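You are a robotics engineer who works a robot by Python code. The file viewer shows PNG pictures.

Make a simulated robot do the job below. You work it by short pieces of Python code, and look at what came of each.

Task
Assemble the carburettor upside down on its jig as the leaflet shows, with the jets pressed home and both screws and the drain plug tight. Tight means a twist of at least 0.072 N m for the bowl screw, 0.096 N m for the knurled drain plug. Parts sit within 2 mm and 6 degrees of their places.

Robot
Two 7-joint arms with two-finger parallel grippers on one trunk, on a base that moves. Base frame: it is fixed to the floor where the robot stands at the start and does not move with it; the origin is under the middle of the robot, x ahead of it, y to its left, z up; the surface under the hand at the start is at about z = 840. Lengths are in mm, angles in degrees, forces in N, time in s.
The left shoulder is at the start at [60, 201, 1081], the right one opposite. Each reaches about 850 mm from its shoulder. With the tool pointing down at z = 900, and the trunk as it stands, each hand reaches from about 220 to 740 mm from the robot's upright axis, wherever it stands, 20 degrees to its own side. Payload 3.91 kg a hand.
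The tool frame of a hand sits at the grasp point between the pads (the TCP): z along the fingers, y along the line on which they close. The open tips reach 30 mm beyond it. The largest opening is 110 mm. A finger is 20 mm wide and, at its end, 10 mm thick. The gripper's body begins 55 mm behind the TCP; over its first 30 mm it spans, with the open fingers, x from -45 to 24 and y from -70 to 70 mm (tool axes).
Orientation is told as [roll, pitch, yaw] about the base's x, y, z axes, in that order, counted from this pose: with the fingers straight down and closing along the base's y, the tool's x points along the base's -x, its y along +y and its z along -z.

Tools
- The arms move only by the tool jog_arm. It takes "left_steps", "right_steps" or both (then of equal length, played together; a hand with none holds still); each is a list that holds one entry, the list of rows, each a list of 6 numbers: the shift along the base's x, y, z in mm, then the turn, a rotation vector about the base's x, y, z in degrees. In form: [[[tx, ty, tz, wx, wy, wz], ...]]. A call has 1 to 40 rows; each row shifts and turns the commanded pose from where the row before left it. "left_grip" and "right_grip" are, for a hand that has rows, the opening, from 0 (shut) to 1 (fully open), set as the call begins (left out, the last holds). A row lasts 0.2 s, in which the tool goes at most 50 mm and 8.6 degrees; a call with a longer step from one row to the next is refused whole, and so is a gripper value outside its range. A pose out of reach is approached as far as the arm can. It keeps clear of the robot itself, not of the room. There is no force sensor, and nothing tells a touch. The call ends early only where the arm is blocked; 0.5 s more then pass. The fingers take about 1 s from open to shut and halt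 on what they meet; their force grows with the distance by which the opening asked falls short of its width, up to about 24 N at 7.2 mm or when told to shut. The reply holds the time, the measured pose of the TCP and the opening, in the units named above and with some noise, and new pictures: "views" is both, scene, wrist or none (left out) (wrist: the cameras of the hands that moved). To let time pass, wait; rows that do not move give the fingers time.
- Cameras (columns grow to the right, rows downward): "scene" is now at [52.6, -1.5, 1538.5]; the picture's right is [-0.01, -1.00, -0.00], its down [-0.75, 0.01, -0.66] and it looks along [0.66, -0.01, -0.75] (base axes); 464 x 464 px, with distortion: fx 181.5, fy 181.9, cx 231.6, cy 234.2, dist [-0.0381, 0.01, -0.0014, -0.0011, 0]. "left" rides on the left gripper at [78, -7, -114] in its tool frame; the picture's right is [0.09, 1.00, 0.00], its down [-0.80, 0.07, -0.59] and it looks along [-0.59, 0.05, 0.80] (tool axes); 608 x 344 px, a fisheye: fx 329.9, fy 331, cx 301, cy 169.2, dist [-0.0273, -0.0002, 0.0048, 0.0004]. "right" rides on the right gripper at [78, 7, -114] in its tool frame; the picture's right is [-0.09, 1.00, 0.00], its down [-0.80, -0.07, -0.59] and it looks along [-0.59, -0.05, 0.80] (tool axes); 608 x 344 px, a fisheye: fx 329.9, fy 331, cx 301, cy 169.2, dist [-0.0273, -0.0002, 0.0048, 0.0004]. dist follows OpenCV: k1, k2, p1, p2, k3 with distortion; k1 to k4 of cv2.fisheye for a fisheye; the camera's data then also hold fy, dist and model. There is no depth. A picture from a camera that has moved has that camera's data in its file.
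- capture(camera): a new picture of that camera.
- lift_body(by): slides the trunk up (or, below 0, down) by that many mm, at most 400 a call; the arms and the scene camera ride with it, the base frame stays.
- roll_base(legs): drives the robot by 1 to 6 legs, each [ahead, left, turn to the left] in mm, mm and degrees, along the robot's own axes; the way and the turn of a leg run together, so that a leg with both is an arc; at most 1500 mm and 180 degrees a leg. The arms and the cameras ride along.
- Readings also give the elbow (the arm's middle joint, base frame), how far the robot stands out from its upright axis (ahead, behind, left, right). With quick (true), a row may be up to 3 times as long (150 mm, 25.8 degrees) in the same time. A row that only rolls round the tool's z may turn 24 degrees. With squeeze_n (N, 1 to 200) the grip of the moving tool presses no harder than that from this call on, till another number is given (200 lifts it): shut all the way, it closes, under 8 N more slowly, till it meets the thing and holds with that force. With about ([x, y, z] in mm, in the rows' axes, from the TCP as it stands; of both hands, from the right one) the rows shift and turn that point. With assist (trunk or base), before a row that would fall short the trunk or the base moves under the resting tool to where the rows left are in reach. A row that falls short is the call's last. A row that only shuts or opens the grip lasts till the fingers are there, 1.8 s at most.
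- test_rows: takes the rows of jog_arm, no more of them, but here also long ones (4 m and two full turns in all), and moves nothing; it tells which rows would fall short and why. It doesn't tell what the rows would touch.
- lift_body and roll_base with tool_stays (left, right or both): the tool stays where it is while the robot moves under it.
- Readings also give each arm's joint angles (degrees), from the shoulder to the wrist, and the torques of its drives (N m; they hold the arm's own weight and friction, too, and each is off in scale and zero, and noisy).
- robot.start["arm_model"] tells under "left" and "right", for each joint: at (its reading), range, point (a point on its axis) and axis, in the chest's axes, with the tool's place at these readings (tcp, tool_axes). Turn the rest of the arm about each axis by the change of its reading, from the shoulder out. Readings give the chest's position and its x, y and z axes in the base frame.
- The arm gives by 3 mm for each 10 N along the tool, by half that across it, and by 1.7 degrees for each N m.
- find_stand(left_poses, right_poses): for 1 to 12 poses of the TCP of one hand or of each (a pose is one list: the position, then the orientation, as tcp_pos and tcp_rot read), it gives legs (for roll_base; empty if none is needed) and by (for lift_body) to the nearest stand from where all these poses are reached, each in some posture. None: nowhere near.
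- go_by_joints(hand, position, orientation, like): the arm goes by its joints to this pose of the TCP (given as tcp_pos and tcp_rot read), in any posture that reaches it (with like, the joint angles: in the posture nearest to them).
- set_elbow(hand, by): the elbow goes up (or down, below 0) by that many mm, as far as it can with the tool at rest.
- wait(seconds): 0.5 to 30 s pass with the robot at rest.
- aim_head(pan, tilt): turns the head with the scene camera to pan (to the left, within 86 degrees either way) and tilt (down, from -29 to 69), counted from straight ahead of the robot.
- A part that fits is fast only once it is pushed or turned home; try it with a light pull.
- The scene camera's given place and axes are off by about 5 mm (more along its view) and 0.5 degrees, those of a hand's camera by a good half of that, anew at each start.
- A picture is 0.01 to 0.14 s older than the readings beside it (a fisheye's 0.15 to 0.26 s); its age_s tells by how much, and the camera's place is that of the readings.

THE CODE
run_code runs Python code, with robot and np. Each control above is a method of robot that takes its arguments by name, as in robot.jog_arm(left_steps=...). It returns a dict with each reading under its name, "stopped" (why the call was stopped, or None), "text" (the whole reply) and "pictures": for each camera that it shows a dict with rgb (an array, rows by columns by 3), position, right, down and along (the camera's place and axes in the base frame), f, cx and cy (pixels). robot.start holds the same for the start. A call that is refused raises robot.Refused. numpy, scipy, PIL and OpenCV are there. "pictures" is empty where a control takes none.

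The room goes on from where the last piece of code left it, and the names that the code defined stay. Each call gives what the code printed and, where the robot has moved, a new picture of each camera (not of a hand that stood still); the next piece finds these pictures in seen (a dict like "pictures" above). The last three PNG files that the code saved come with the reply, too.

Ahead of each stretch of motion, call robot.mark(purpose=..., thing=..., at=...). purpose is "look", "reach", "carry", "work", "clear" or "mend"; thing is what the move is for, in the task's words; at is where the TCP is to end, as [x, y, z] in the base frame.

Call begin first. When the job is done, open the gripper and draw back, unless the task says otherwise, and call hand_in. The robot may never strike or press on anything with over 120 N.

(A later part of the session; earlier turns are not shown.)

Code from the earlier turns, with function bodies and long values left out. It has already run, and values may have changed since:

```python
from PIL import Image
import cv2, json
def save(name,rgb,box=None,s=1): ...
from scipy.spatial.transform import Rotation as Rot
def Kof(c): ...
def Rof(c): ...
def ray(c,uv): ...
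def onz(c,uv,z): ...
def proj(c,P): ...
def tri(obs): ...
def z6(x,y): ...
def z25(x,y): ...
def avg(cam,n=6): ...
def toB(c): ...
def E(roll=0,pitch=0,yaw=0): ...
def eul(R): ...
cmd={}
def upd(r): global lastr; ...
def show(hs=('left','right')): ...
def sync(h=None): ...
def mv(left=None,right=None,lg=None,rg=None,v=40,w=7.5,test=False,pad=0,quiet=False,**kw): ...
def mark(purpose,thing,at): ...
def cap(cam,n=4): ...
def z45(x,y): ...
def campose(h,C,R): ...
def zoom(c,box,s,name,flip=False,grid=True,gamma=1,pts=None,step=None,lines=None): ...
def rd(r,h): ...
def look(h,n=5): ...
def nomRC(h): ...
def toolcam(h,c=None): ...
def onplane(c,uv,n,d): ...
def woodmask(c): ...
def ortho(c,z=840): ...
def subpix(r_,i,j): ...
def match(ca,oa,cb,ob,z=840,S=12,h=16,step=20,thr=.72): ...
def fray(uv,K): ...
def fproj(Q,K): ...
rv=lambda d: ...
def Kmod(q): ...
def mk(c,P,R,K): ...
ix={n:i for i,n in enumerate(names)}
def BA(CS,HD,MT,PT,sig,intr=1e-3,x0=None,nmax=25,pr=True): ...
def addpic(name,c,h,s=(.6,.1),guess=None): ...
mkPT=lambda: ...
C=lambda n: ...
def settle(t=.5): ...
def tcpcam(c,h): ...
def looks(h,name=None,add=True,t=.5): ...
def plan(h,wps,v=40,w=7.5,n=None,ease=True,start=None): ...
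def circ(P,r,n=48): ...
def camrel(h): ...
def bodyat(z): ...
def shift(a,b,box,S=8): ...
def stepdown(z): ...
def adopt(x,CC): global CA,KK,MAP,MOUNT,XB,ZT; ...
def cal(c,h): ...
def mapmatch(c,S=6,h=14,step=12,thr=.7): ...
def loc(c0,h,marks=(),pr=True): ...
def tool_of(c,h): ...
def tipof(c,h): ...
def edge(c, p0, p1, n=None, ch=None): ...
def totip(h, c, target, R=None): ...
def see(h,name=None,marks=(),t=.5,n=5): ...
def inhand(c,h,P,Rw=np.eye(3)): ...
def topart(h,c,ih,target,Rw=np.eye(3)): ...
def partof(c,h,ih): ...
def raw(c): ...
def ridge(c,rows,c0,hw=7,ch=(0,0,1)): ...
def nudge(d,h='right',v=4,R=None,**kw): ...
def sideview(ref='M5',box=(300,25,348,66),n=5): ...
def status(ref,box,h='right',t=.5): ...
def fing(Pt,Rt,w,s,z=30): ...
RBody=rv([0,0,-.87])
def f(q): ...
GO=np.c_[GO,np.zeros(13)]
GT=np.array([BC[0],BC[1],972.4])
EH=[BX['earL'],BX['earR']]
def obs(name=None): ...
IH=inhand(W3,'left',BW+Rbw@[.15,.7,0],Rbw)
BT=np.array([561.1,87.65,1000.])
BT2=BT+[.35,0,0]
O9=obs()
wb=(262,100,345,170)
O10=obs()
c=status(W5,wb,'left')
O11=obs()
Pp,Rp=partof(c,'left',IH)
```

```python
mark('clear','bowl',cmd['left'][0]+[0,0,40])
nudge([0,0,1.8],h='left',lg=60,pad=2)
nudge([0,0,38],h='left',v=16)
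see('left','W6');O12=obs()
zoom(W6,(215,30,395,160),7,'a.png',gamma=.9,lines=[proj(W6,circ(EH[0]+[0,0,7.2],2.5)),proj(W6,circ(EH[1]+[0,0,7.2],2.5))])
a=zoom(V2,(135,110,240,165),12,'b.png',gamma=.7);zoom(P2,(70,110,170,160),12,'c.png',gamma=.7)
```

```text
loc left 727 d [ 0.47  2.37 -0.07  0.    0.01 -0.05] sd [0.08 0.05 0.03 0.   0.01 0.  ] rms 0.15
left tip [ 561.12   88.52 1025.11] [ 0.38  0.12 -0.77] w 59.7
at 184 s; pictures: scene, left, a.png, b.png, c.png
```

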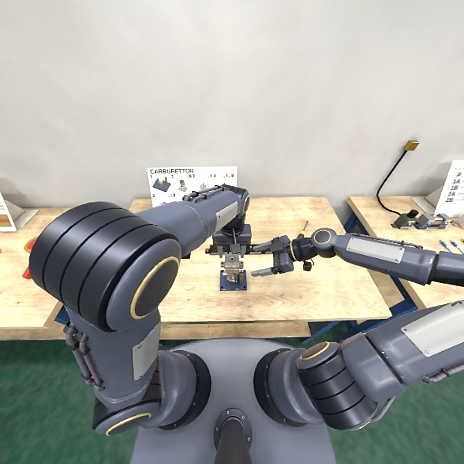

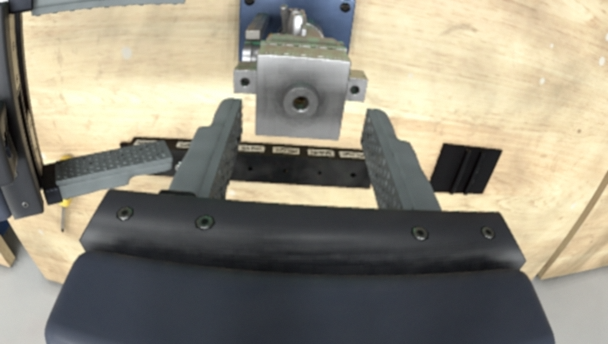

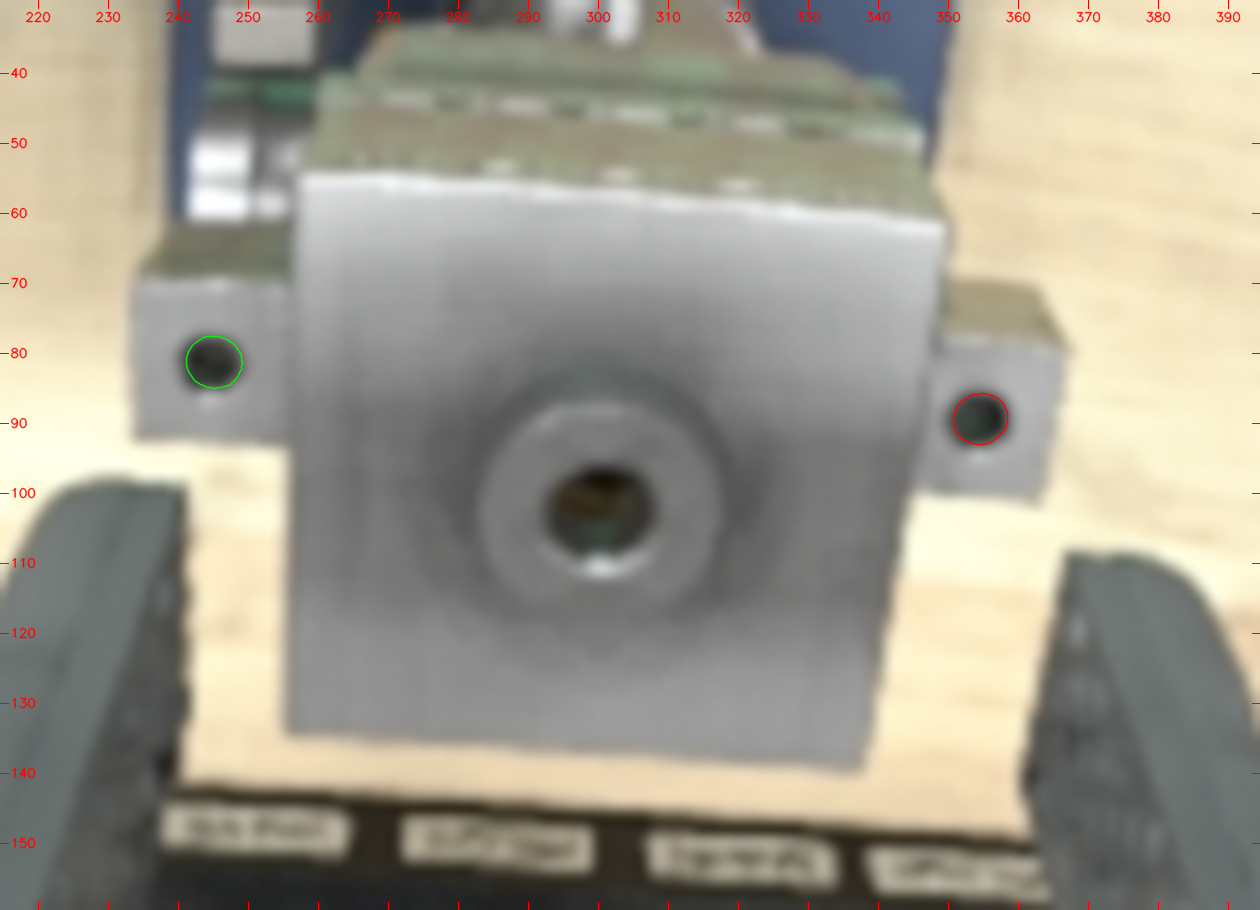

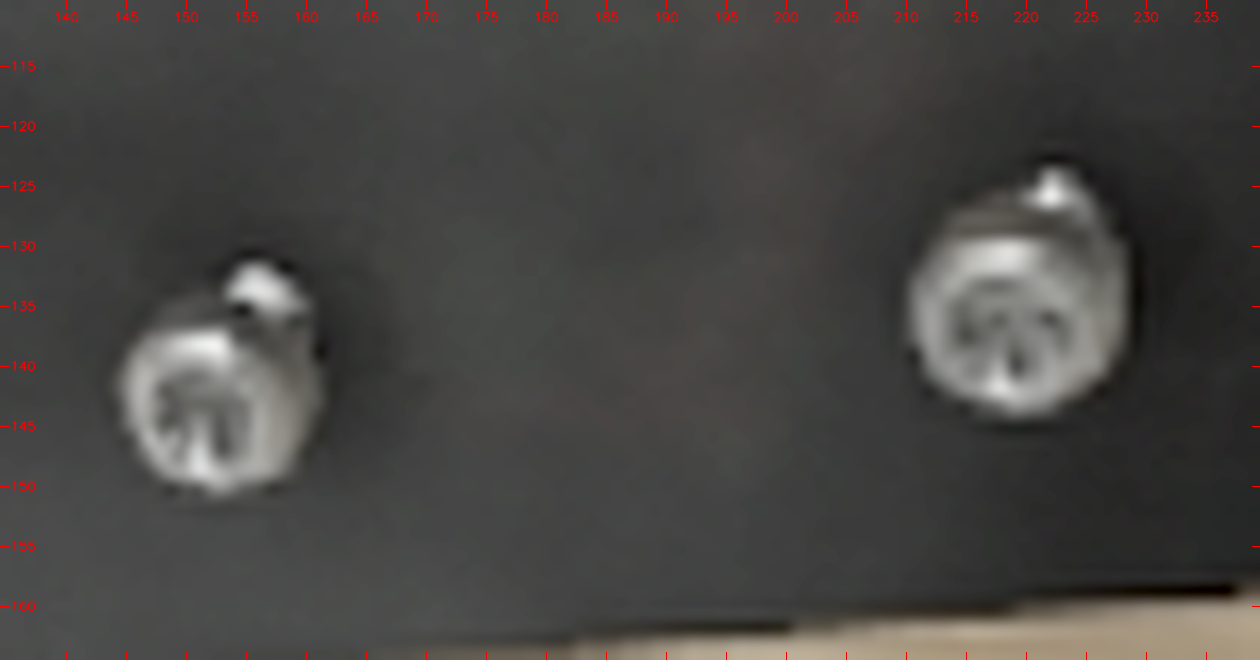

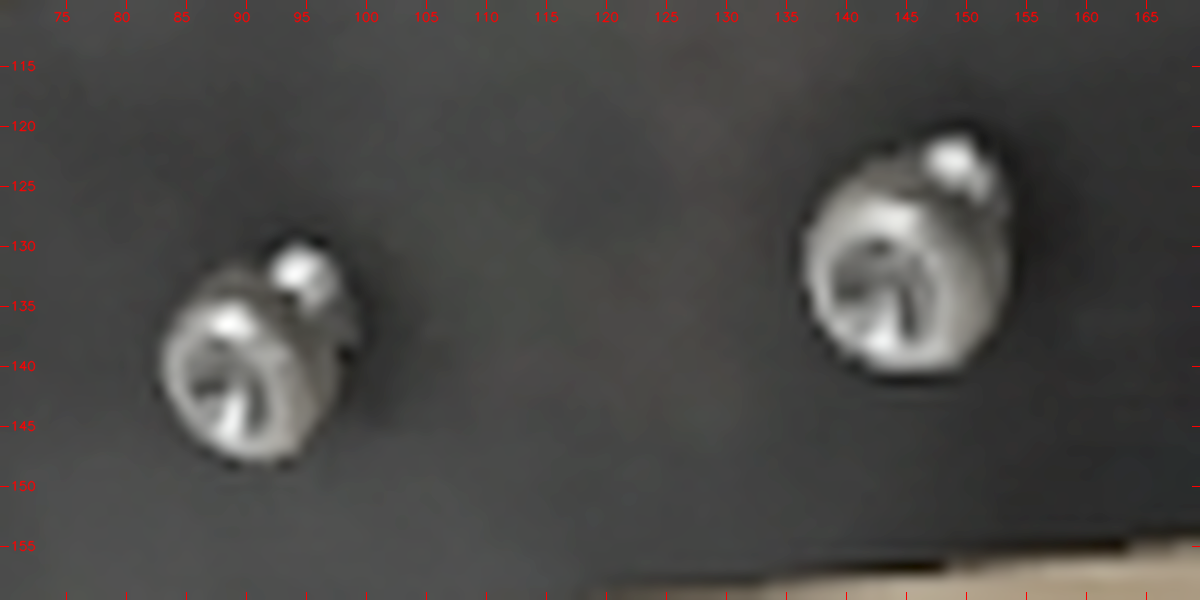

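```python
for n in ['V1','V2','V5','P1','P2','Q2','Q6','F1','F6','G1','W1']:
    c=globals()[n];print(n,c['position'],c['along'],proj(c,[710,-24,875]),proj(c,[790,-200,850]))
for n in ix:
    c=C(n);print(n,c['position'],proj(c,[710,-24,875]),proj(c,[720,-200,850]),proj(c,[860,-200,850]))
```

```text
V1 [ 628.58   47.76 1028.47] [ 0.59 -0.06 -0.81] [189.22 134.59] [ 64.27 216.97]
V2 [ 629.61   47.22 1017.93] [ 0.59 -0.05 -0.81] [182.67 142.39] [ 57.28 222.3 ]
V5 [ 468.83   93.5  1143.76] [ 0.59 -0.05 -0.81] [219.35 208.45] [129.68 241.  ]
P1 [ 638.12   87.95 1022.63] [ 0.59 -0.05 -0.8 ] [119.56 131.15] [ 31.46 210.84]
P2 [ 637.95   87.11 1013.6 ] [ 0.59 -0.05 -0.8 ] [114.04 139.46] [ 27.76 216.98]
Q2 [ 634.09  126.93 1009.94] [ 0.59 -0.05 -0.81] [ 65.93 158.1 ] [  8.29 223.62]
Q6 [ 523.67   84.35 1142.45] [ 0.59 -0.06 -0.81] [215.92 169.93] [120.63 216.27]
F1 [ 458.24 -200.07 1023.  ] [ 0.53  0.29 -0.8 ] [338.93 325.92] [156.9  291.19]
F6 [ 485.09   94.22 1144.05] [ 0.59 -0.06 -0.8 ] [215.79 196.73] [125.87 233.43]
G1 [ 637.27  319.49 1021.33] [ 0.6   0.04 -0.8 ] [-73.25 119.74] [-83.64 165.57]
W1 [ 728.25  518.2  1036.42] [ 0.1  -0.59 -0.8 ] [234.76 372.79] [274.15 388.37]
R0b [ 344.62 -158.68 1272.35] [356.5 209.2] [251.88 195.46] [251.38 248.01]
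R2 [ 391.76 -131.84 1273.24] [390.55 174.05] [279.6 179.1] [290.53 236.64]
R3 [ 453.28 -131.55 1274.09] [392.44 139.22] [273.76 146.12] [286.01 212.42]
Lf2 [ 719.94  234.95 1071.4 ] [-133.35 -123.16] [-176.51  -38.88] [-84.63  19.97]
Lf3 [692.34 201.54 990.93] [-139.46  -16.  ] [-170.9    42.58] [-70.04  91.36]
B1 [ 809.32  -28.82 1028.71] [ 102.27 -517.06] [ -63.33 -124.99] [ 95.16 -33.43]
B2 [854.31 -42.8  972.41] [ -211.73 -1036.07] [-194.41 -117.73] [ 19.37 -13.32]
B3 [852.65 -45.   972.21] [ -201.17 -1065.81] [-195.15 -120.62] [ 22.   -15.62]
J1 [ 648.62  266.52 1055.12] [364.23  58.02] [354.74 104.79] [438.62 101.05]
L0b [ 321.04  187.49 1269.93] [118.32 179.  ] [ 50.01 153.84] [ 62.02 205.01]
L2 [ 443.52  210.96 1270.8 ] [136.87 146.66] [ 64.25 141.2 ] [ 85.74 199.3 ]
L3 [ 505.26  211.03 1271.41] [129.75 110.16] [ 55.62 110.29] [ 76.61 174.34]
L4 [ 510.8   421.7  1206.24] [  7.39 124.82] [-32.92 123.04] [ -8.35 180.36]
J2 [ 648.58  268.61 1054.33] [371.03  59.37] [361.4  105.44] [444.97 102.23]
L5 [ 510.54  421.28 1206.54] [  7.7 124.9] [-32.68 123.1 ] [ -8.13 180.42]
B4 [804.52 -21.5  981.71] [-256.56 -937.91] [-161.02  -92.32] [ 56.24 -40.69]
B5 [852.27 -45.26 927.89] [-2073.34 -2105.5 ] [-332.59  -26.19] [-22.37   6.85]
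J3 [ 646.32  287.19 1006.08] [370.45  25.09] [357.85  54.43] [442.25  53.32]
J4 [568.31 226.75 997.26] [470.15   9.7 ] [422.91  45.28] [505.56  48.59]
T1 [ 502.56   94.78 1137.2 ] [208.32 186.87] [ 96.12 189.25] [137.04 257.47]
N1 [ 628.97  169.38 1046.01] [ 56.24 140.69] [-19.98 157.08] [ 36.82 245.07]
N5 [ 488.05   94.5  1142.84] [214.37 197.39] [103.56 197.76] [142.88 263.68]
M5 [ 510.72  313.64 1027.23] [405.09  37.14] [358.43  54.66] [425.37  69.01]
N2 [ 637.91  165.79 1011.8 ] [ 29.51 157.34] [-40.   169.27] [ 23.32 260.93]
at 184 s; pictures: none, as the robot has not moved
```

```python
zoom(V2,(60,100,260,190),6,'a.png',gamma=.8)
zoom(P2,(30,100,190,190),7,'b.png',gamma=.8)
zoom(C('T1'),(60,150,260,290),6,'c.png',gamma=.8)
```

```text
at 184 s; pictures: a.png, b.png, c.png
```

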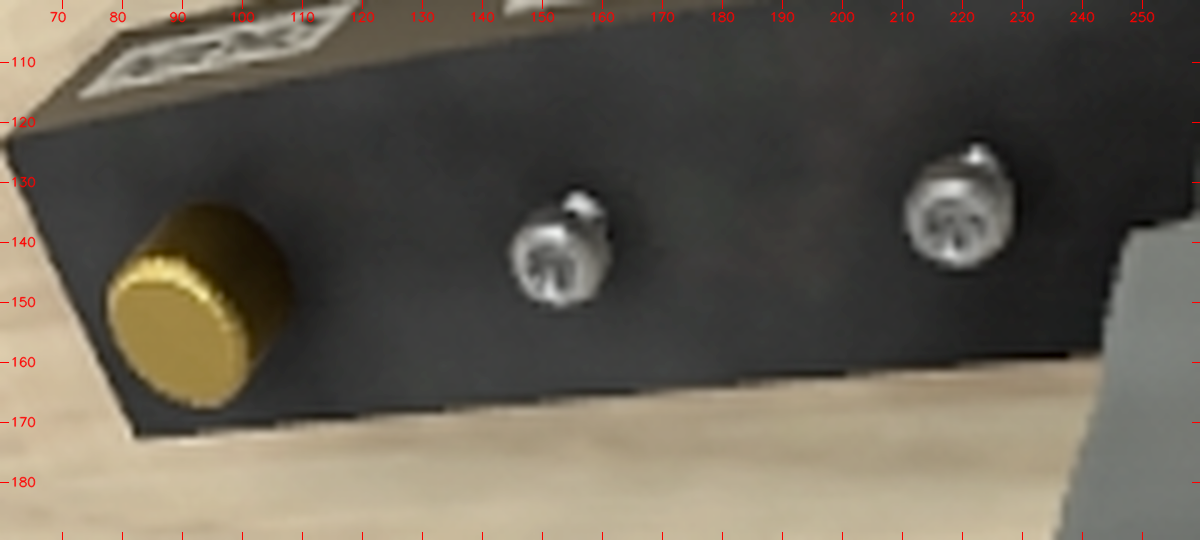

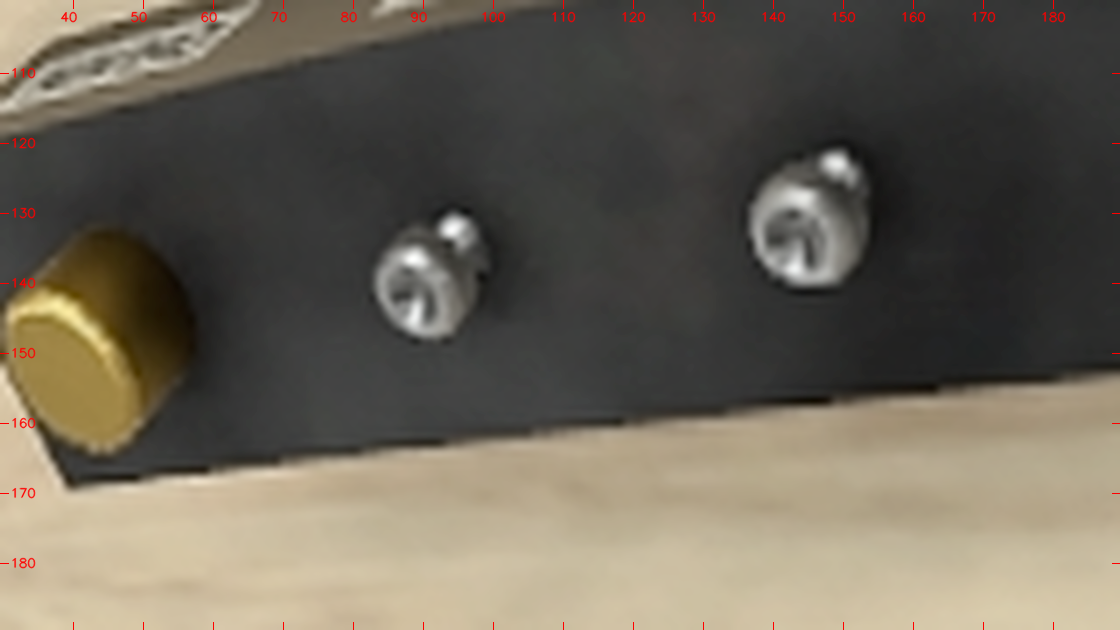

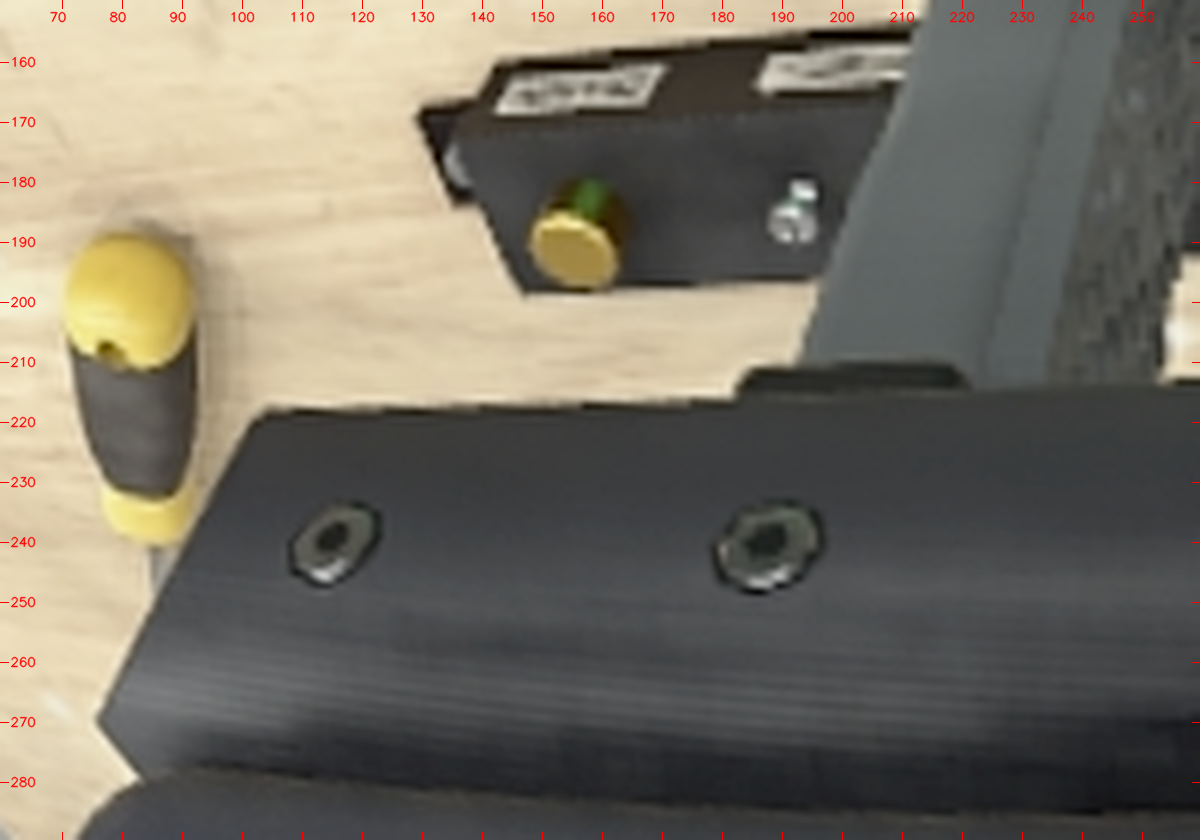

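```python
SA0,e=tri([(V2,(218.5,136.3)),(P2,(143.3,133.3))]);print(SA0,e)
SB0,e=tri([(V2,(151.5,143.5)),(P2,(88.7,141.5)),(C('T1'),(191.3,187))]);print(SB0,e)
def tiles(cs,P,half=14,s=10,name='a.png',lines=None,gamma=.8,cols=4):
    ims=[]
    for n,c in cs:
        q=proj(c,P)
        if not(0<q[0]<c['rgb'].shape[1] and 0<q[1]<c['rgb'].shape[0]): continue
        x0,y0=int(q[0])-half,int(q[1])-half
        im=zoom(c,(x0,y0,x0+2*half,y0+2*half),s,None,gamma=gamma,lines=[proj(c,l) for l in lines] if lines else None,step=10)
        T=np.zeros((2*half*s,2*half*s,3),np.uint8);T[:im.shape[0],:im.shape[1]]=im
        cv2.putText(T,n,(40,T.shape[0]-14),0,.6,(0,255,0),1);ims.append(T)
    while len(ims)%cols: ims.append(np.zeros_like(ims[0]))
    Image.fromarray(np.vstack([np.hstack(ims[i:i+cols]) for i in range(0,len(ims),cols)])).save(name)
cs=[(n,globals()[n]) for n in ['V1','V2','P1','P2','Q2','Q6','V5','F1','F6']]+[(n,C(n)) for n in ['N2','N1','T1','R3','J2','M5','J3']]
tiles(cs,SA0,name='a.png',lines=[circ(SA0,3.5)])
tiles(cs,SB0,name='b.png',lines=[circ(SB0,3.5)])
```

```text
[708.75  -3.17 875.4 ] [[-0.0, 0.2], [0.0, -0.2]]
[708.77 -43.54 874.43] [[-0.3, 0.3], [0.1, -0.2], [0.1, -0.1]]
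at 184 s; pictures: a.png, b.png
```

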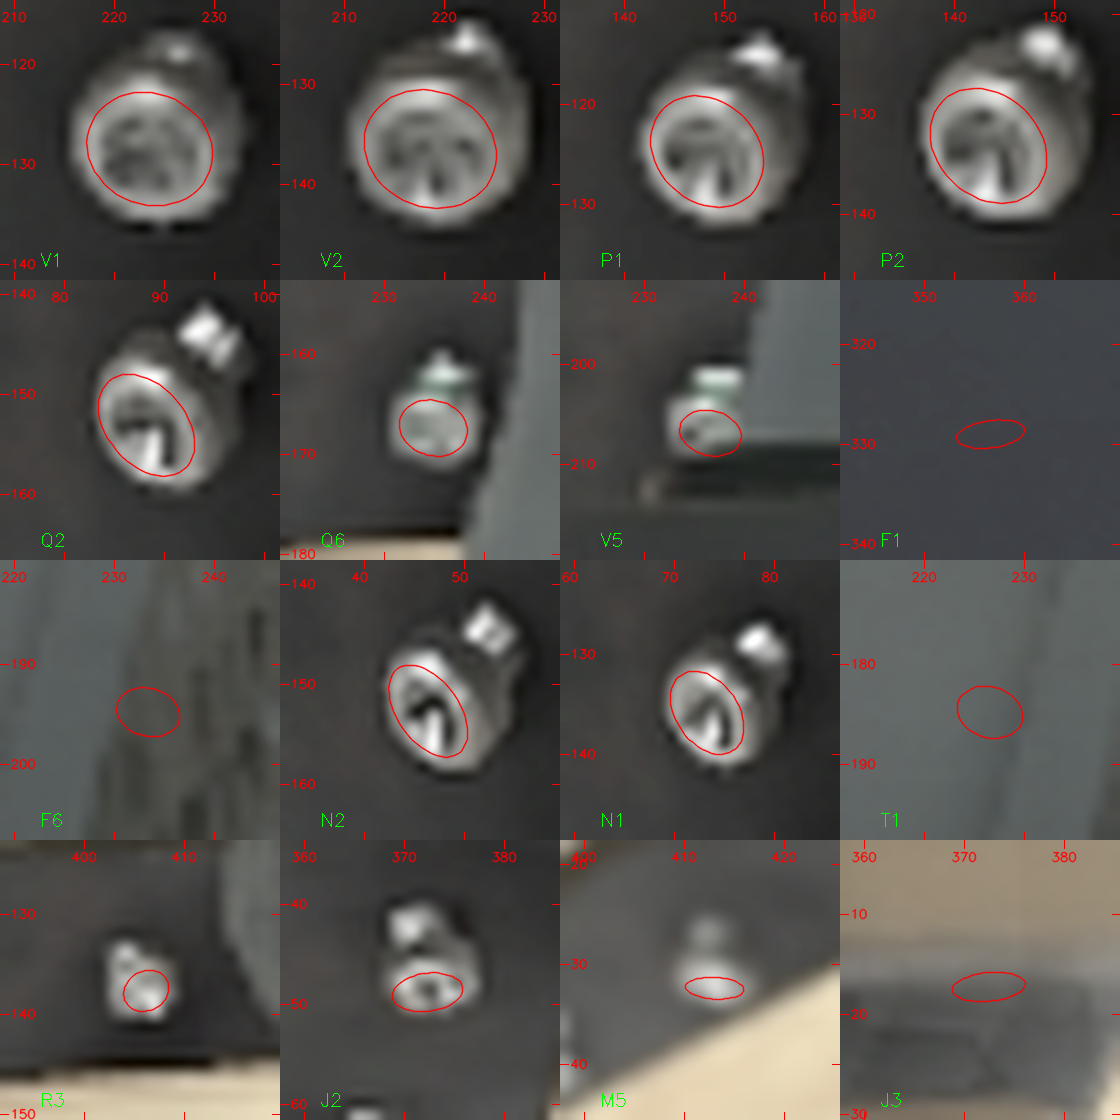

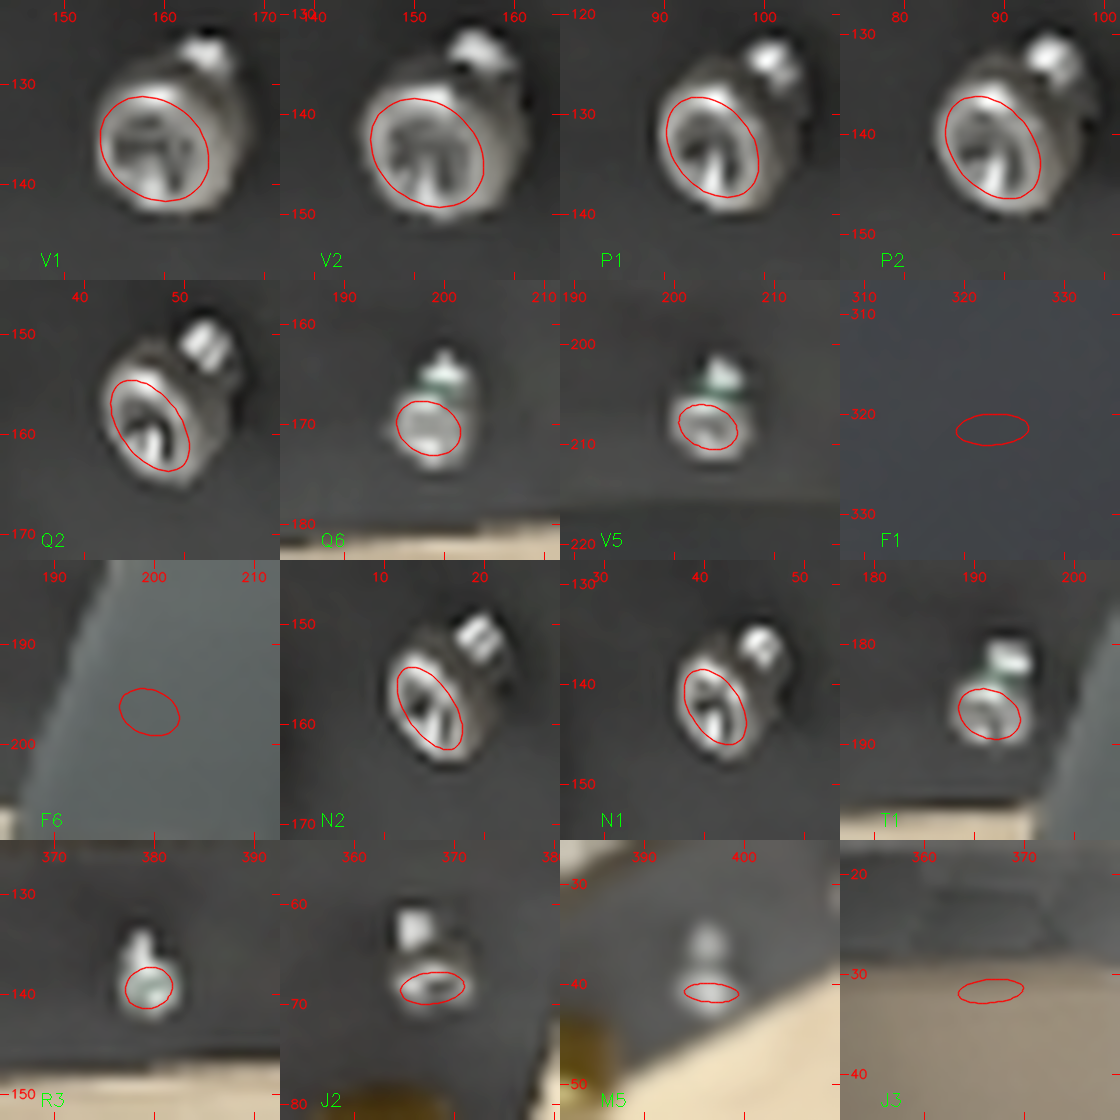

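```python
SA0,e=tri([(V2,(218.5,136.3)),(P2,(143.3,133.3)),(C('N2'),(46.7,152.8)),(C('J2'),(372.4,48.4)),(Q6,(234.8,167.4))]);print(SA0,e)
SB0,e=tri([(V2,(151.5,143.5)),(P2,(88.7,141.5)),(C('T1'),(191.3,187)),(C('N2'),(14.8,158.5)),(C('J2'),(367.8,68.4))]);print(SB0,e)
cs=[(n,globals()[n]) for n in ['V2','P2','Q2','Q6']]+[(n,C(n)) for n in ['N2','J2','M5','T1']]
def screwl(P): return [circ(P,3.5),circ(P-[0,0,.8],4.3),circ(P-[0,0,4],4.3),circ([P[0],P[1],867],2.)]
tiles(cs,SB0-[0,0,3],name='a.png',lines=screwl(SB0),half=14,s=10)
zoom(C('Lf3'),(0,0,608,344),2,'b.png',flip=True)
zoom(C('Lf2'),(0,0,608,344),2,'c.png',flip=True)
```

```text
[709.04  -3.37 874.95] [[-0.1, 0.3], [0.2, -0.1], [-0.0, -0.1], [0.1, 0.1], [-0.0, -0.1]]
[708.88 -43.62 874.31] [[-0.3, 0.4], [0.1, -0.1], [0.1, -0.1], [-0.2, -0.1], [0.0, -0.1]]
at 184 s; pictures: a.png, b.png, c.png
```

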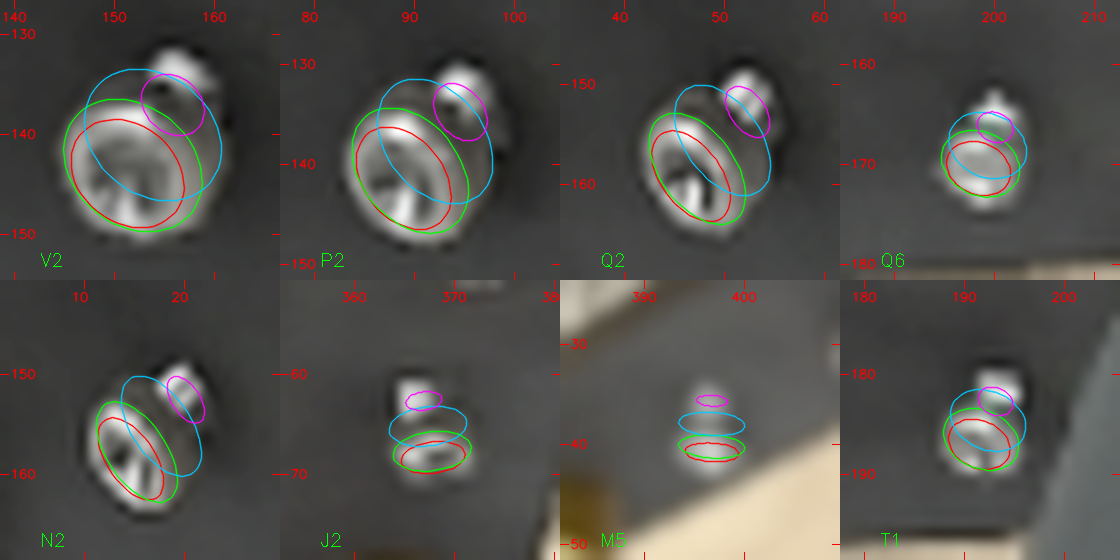

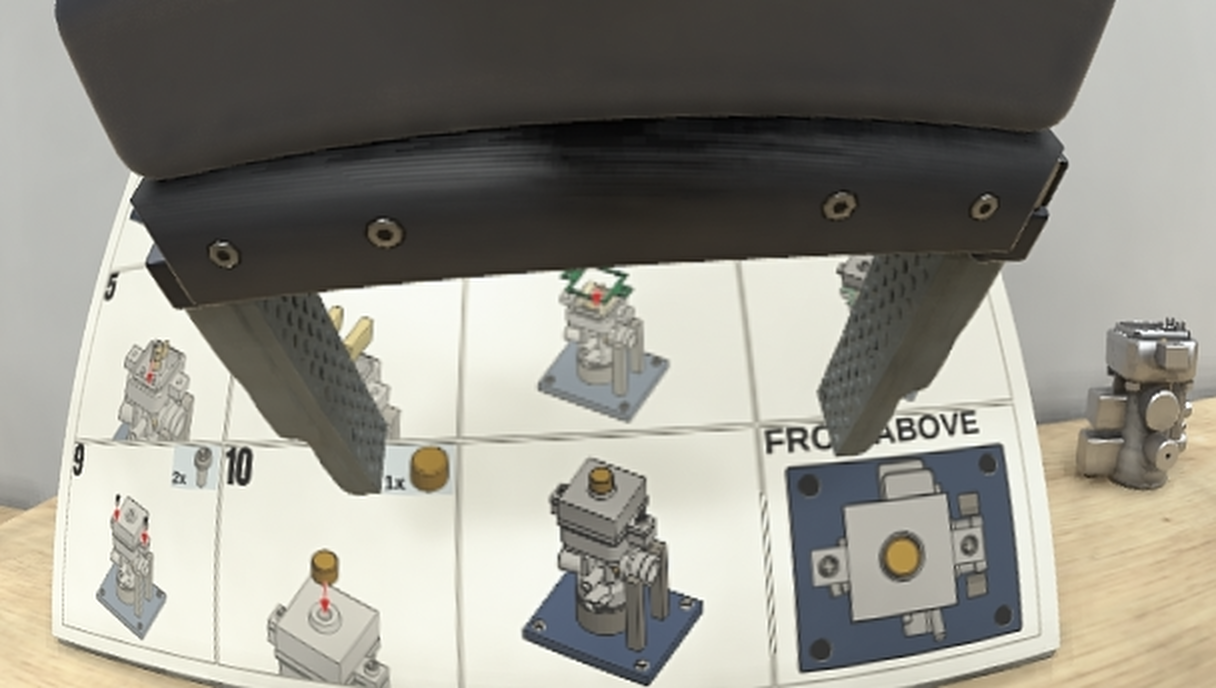

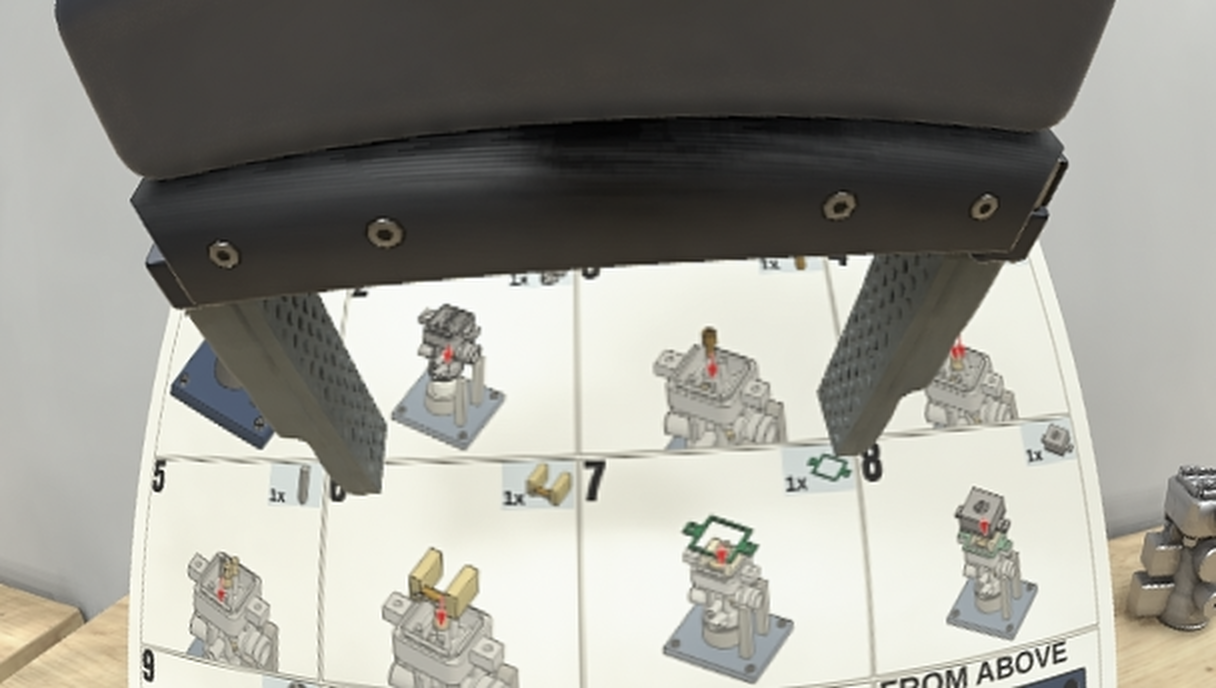

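```python
zoom(C('Lf3'),(370,10,590,130),6,'a.png',flip=True)
P=np.array([790,-215,852.])
cs=[(n,globals()[n]) for n in ['V1','V2','Q6','V5']]+[(n,C(n)) for n in ['R2','R3','L3','J2']]
tiles(cs,P,half=60,s=3,name='b.png')
```

```text
at 184 s; pictures: a.png, b.png
```

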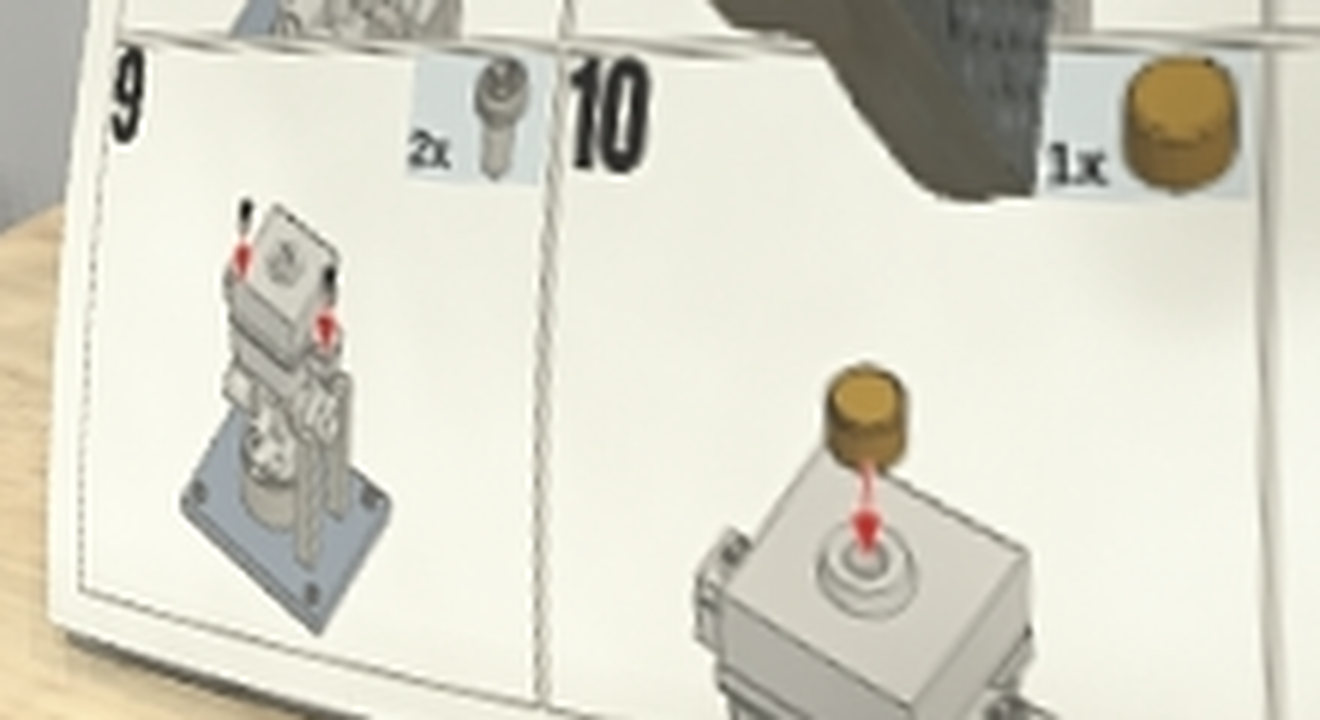

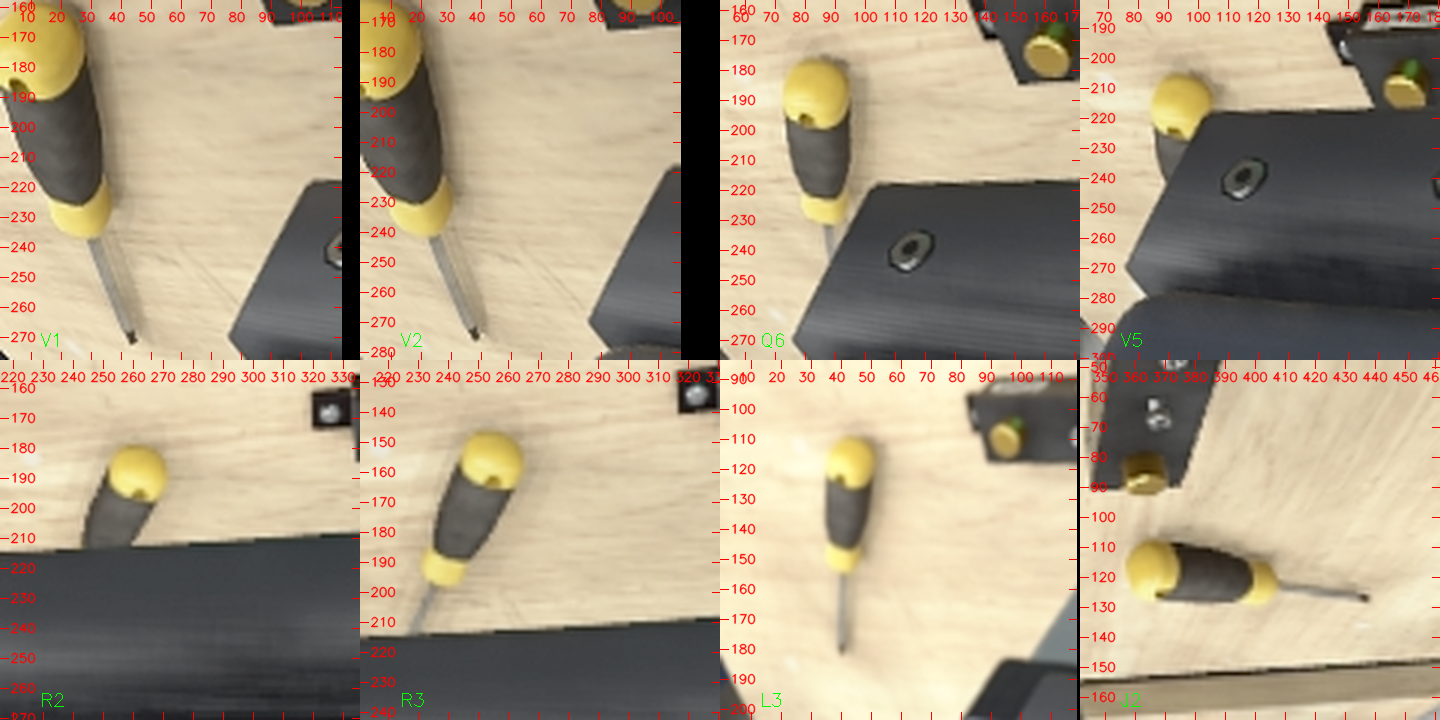

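```python
zoom(C('J2'),(345,95,450,140),12,'a.png')
zoom(V1,(0,150,80,285),8,'b.png')
zoom(C('R3'),(205,135,285,220),10,'c.png')
```

```text
at 184 s; pictures: a.png, b.png, c.png
```

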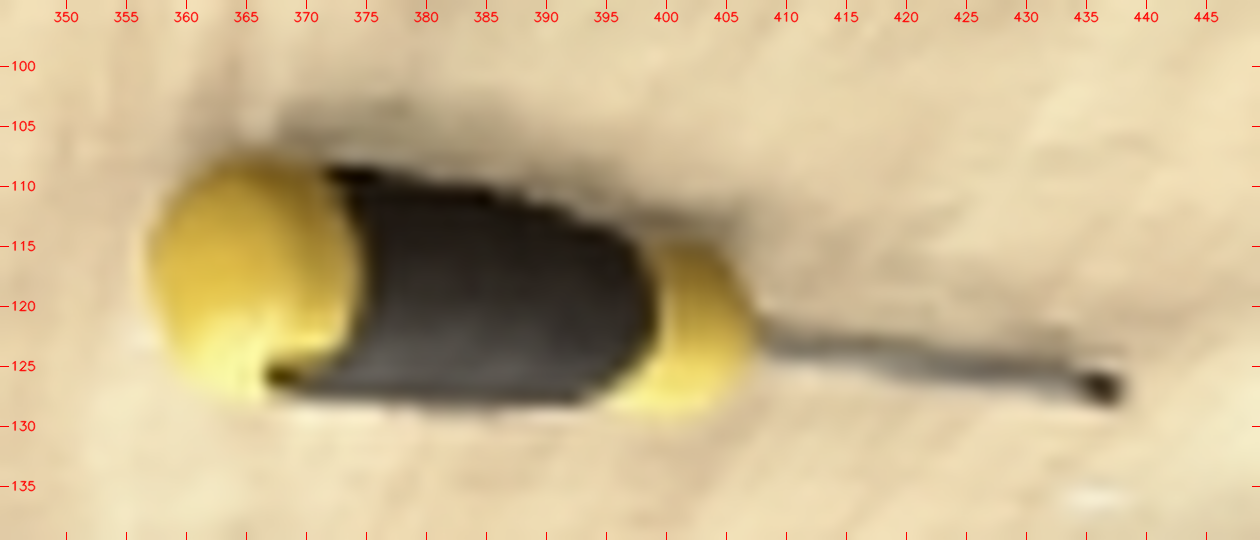

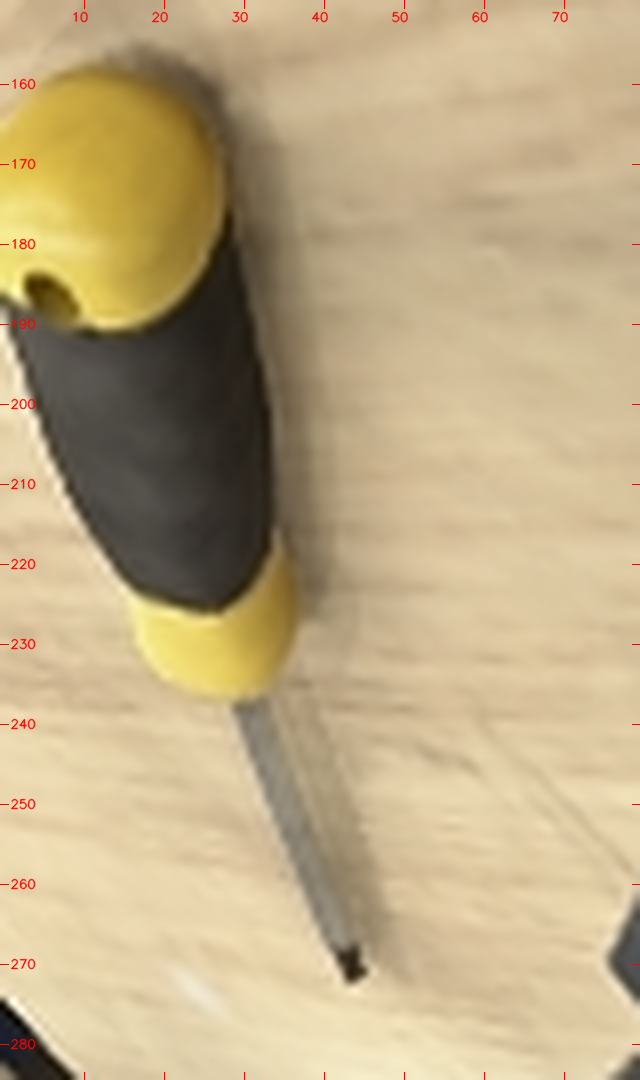

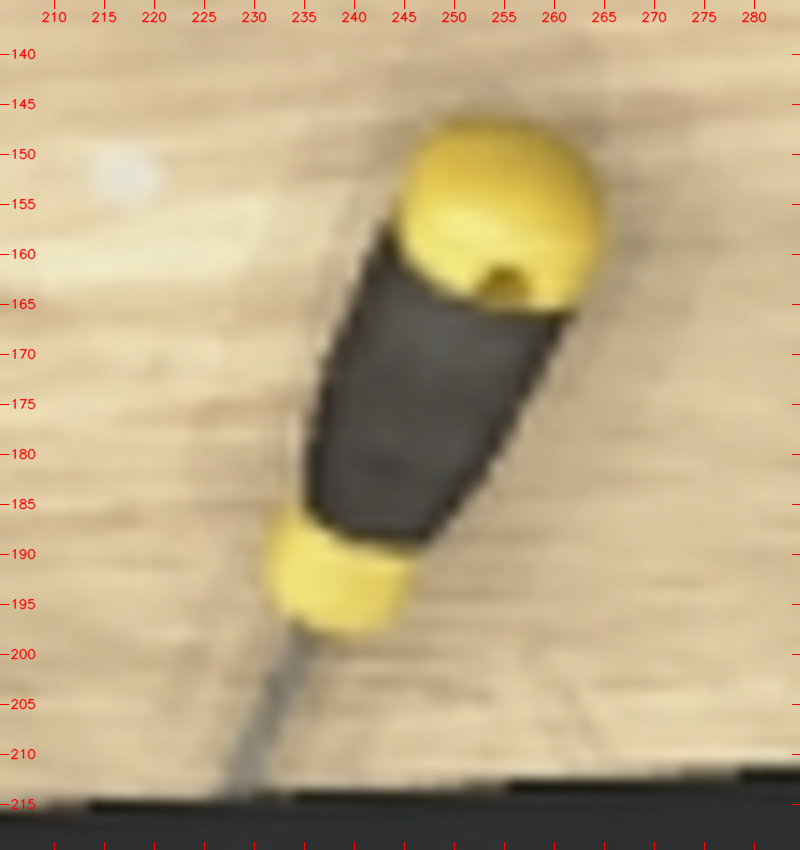

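```python
DT,e=tri([(C('J2'),(437.6,127)),(V1,(44,272))]);print(DT,e)
DB,e=tri([(C('J2'),(366,117.3)),(C('R3'),(254.5,156.3)),(C('T1'),(81,199.5)),(Q6,(84.7,188))]);print(DB,e)
DH,e=tri([(C('J2'),(368,126)),(C('R3'),(255,163.3)),(V1,(6,186.8))]);print(DH,e)
ax=(DT-DB)/np.linalg.norm(DT-DB);print(ax,np.linalg.norm(DT-DB),np.degrees(np.arctan2(ax[1],ax[0])),np.degrees(np.arcsin(ax[2])))
def ring(P,a,r,n=36):
    a=a/np.linalg.norm(a);e1=np.cross(a,[0,0,1.] if abs(a[2])<.9 else [1.,0,0]);e1/=np.linalg.norm(e1);e2=np.cross(a,e1);t=np.linspace(0,2*np.pi,n+1)
    return P+r*(np.cos(t)[:,None]*e1+np.sin(t)[:,None]*e2)
prof=[(-15,7),(-8,13),(3,15),(30,14.3),(50,12),(65,8.5),(72,10.5),(80,9),(145,2)]
L=[ring(DB+ax*s,ax,r) for s,r in prof]+[np.array([DB-ax*18,DT])]
cs=[('V1',V1),('Q6',Q6)]+[(n,C(n)) for n in ['R3','J2']]
tiles(cs,DB+ax*55,half=62,s=5,name='a.png',lines=L,cols=2)
```

```text
[ 888.94 -325.24  848.82] [[0.1, 0.2], [0.1, -0.3]]
[ 729.99 -230.71  857.63] [[0.1, -0.2], [0.2, -0.1], [0.3, 0.2], [-0.8, -0.0]]
[ 731.54 -228.58  873.73] [[0.4, -0.2], [0.1, -0.2], [-0.7, -0.0]]
[ 0.86 -0.51 -0.05] 185.14503004979218 -30.740864120397656 -2.7256311252497856
at 184 s; pictures: a.png
```

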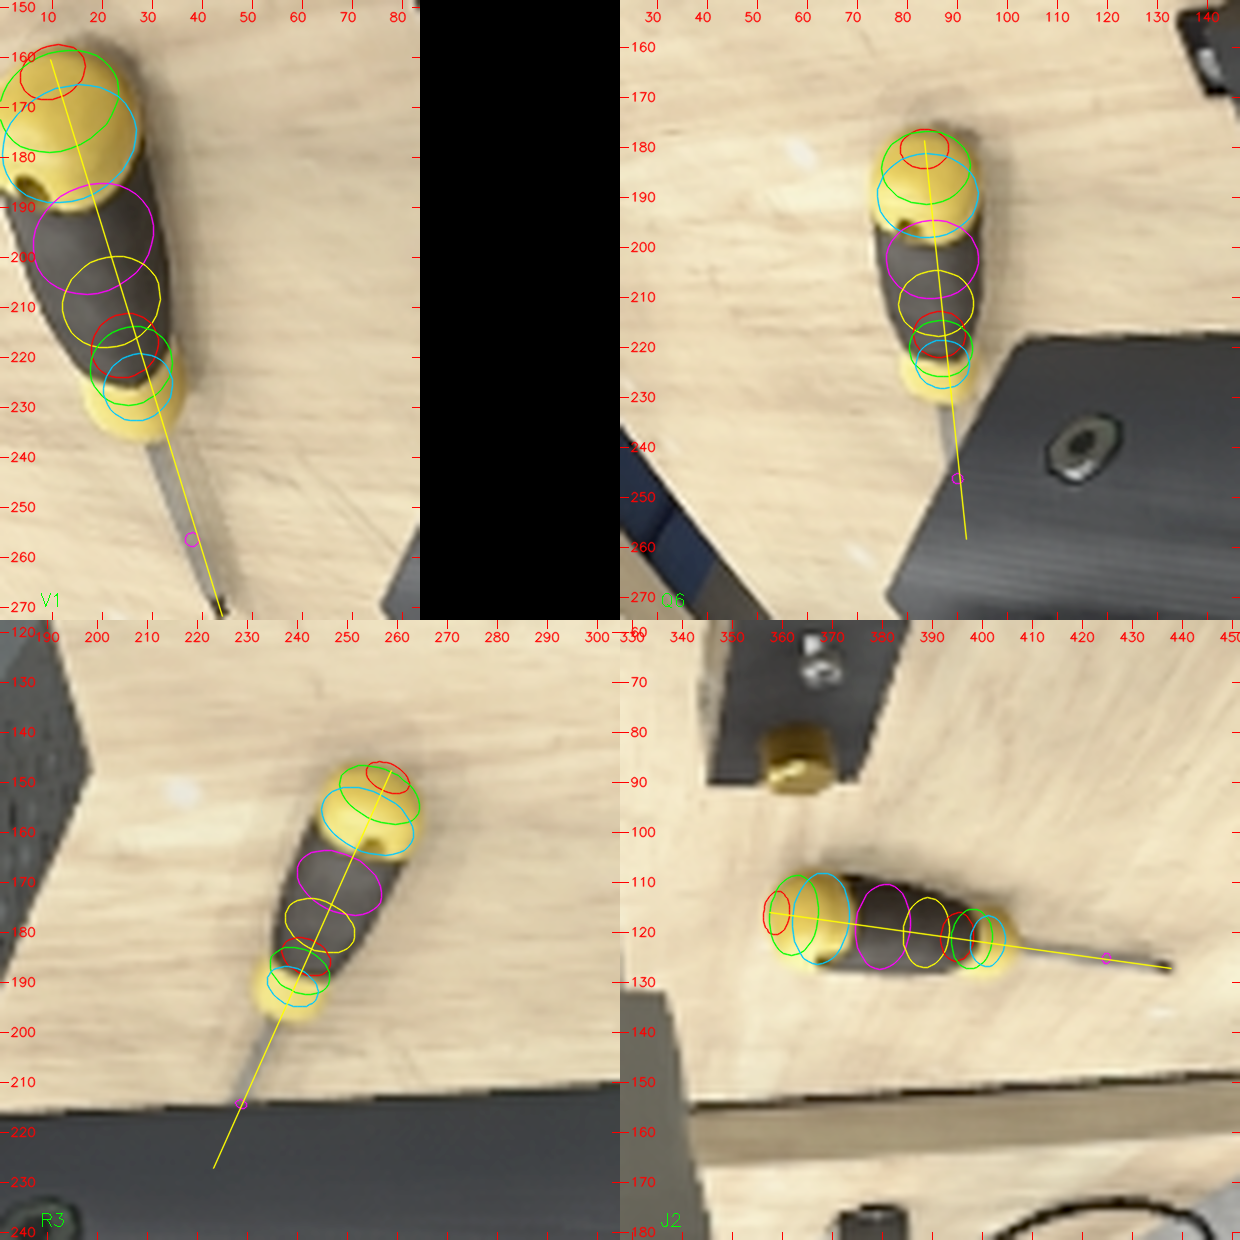

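```python
show()
am=robot.start['arm_model']
for h in ('left','right'):
    print(h,{k:(np.round(v,2).tolist() if not isinstance(v,(list,dict)) or k!='joints' else None) for k,v in am[h].items() if k!='joints'} if isinstance(am[h],dict) else None)
    J=am[h]['joints'] if 'joints' in am[h] else None
    if J:
        for j in J: print('  ',j)
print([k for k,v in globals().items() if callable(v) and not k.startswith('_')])
```

```text
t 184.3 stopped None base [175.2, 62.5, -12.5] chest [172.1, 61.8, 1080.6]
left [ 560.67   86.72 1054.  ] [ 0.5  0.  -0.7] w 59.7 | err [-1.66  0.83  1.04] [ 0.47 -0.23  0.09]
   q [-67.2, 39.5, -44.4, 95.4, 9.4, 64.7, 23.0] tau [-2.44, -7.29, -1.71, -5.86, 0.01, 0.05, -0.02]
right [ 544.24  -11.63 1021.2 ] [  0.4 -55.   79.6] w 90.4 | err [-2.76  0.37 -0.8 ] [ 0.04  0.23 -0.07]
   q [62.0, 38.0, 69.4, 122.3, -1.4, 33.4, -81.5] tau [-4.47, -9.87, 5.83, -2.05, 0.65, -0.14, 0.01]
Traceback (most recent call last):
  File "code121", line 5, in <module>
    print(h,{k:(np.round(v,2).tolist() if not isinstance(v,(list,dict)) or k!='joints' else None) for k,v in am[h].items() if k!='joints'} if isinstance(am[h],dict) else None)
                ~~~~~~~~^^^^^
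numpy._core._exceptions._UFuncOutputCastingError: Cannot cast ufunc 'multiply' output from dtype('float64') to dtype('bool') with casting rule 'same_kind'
at 184 s; pictures: none, as the robot has not moved
```

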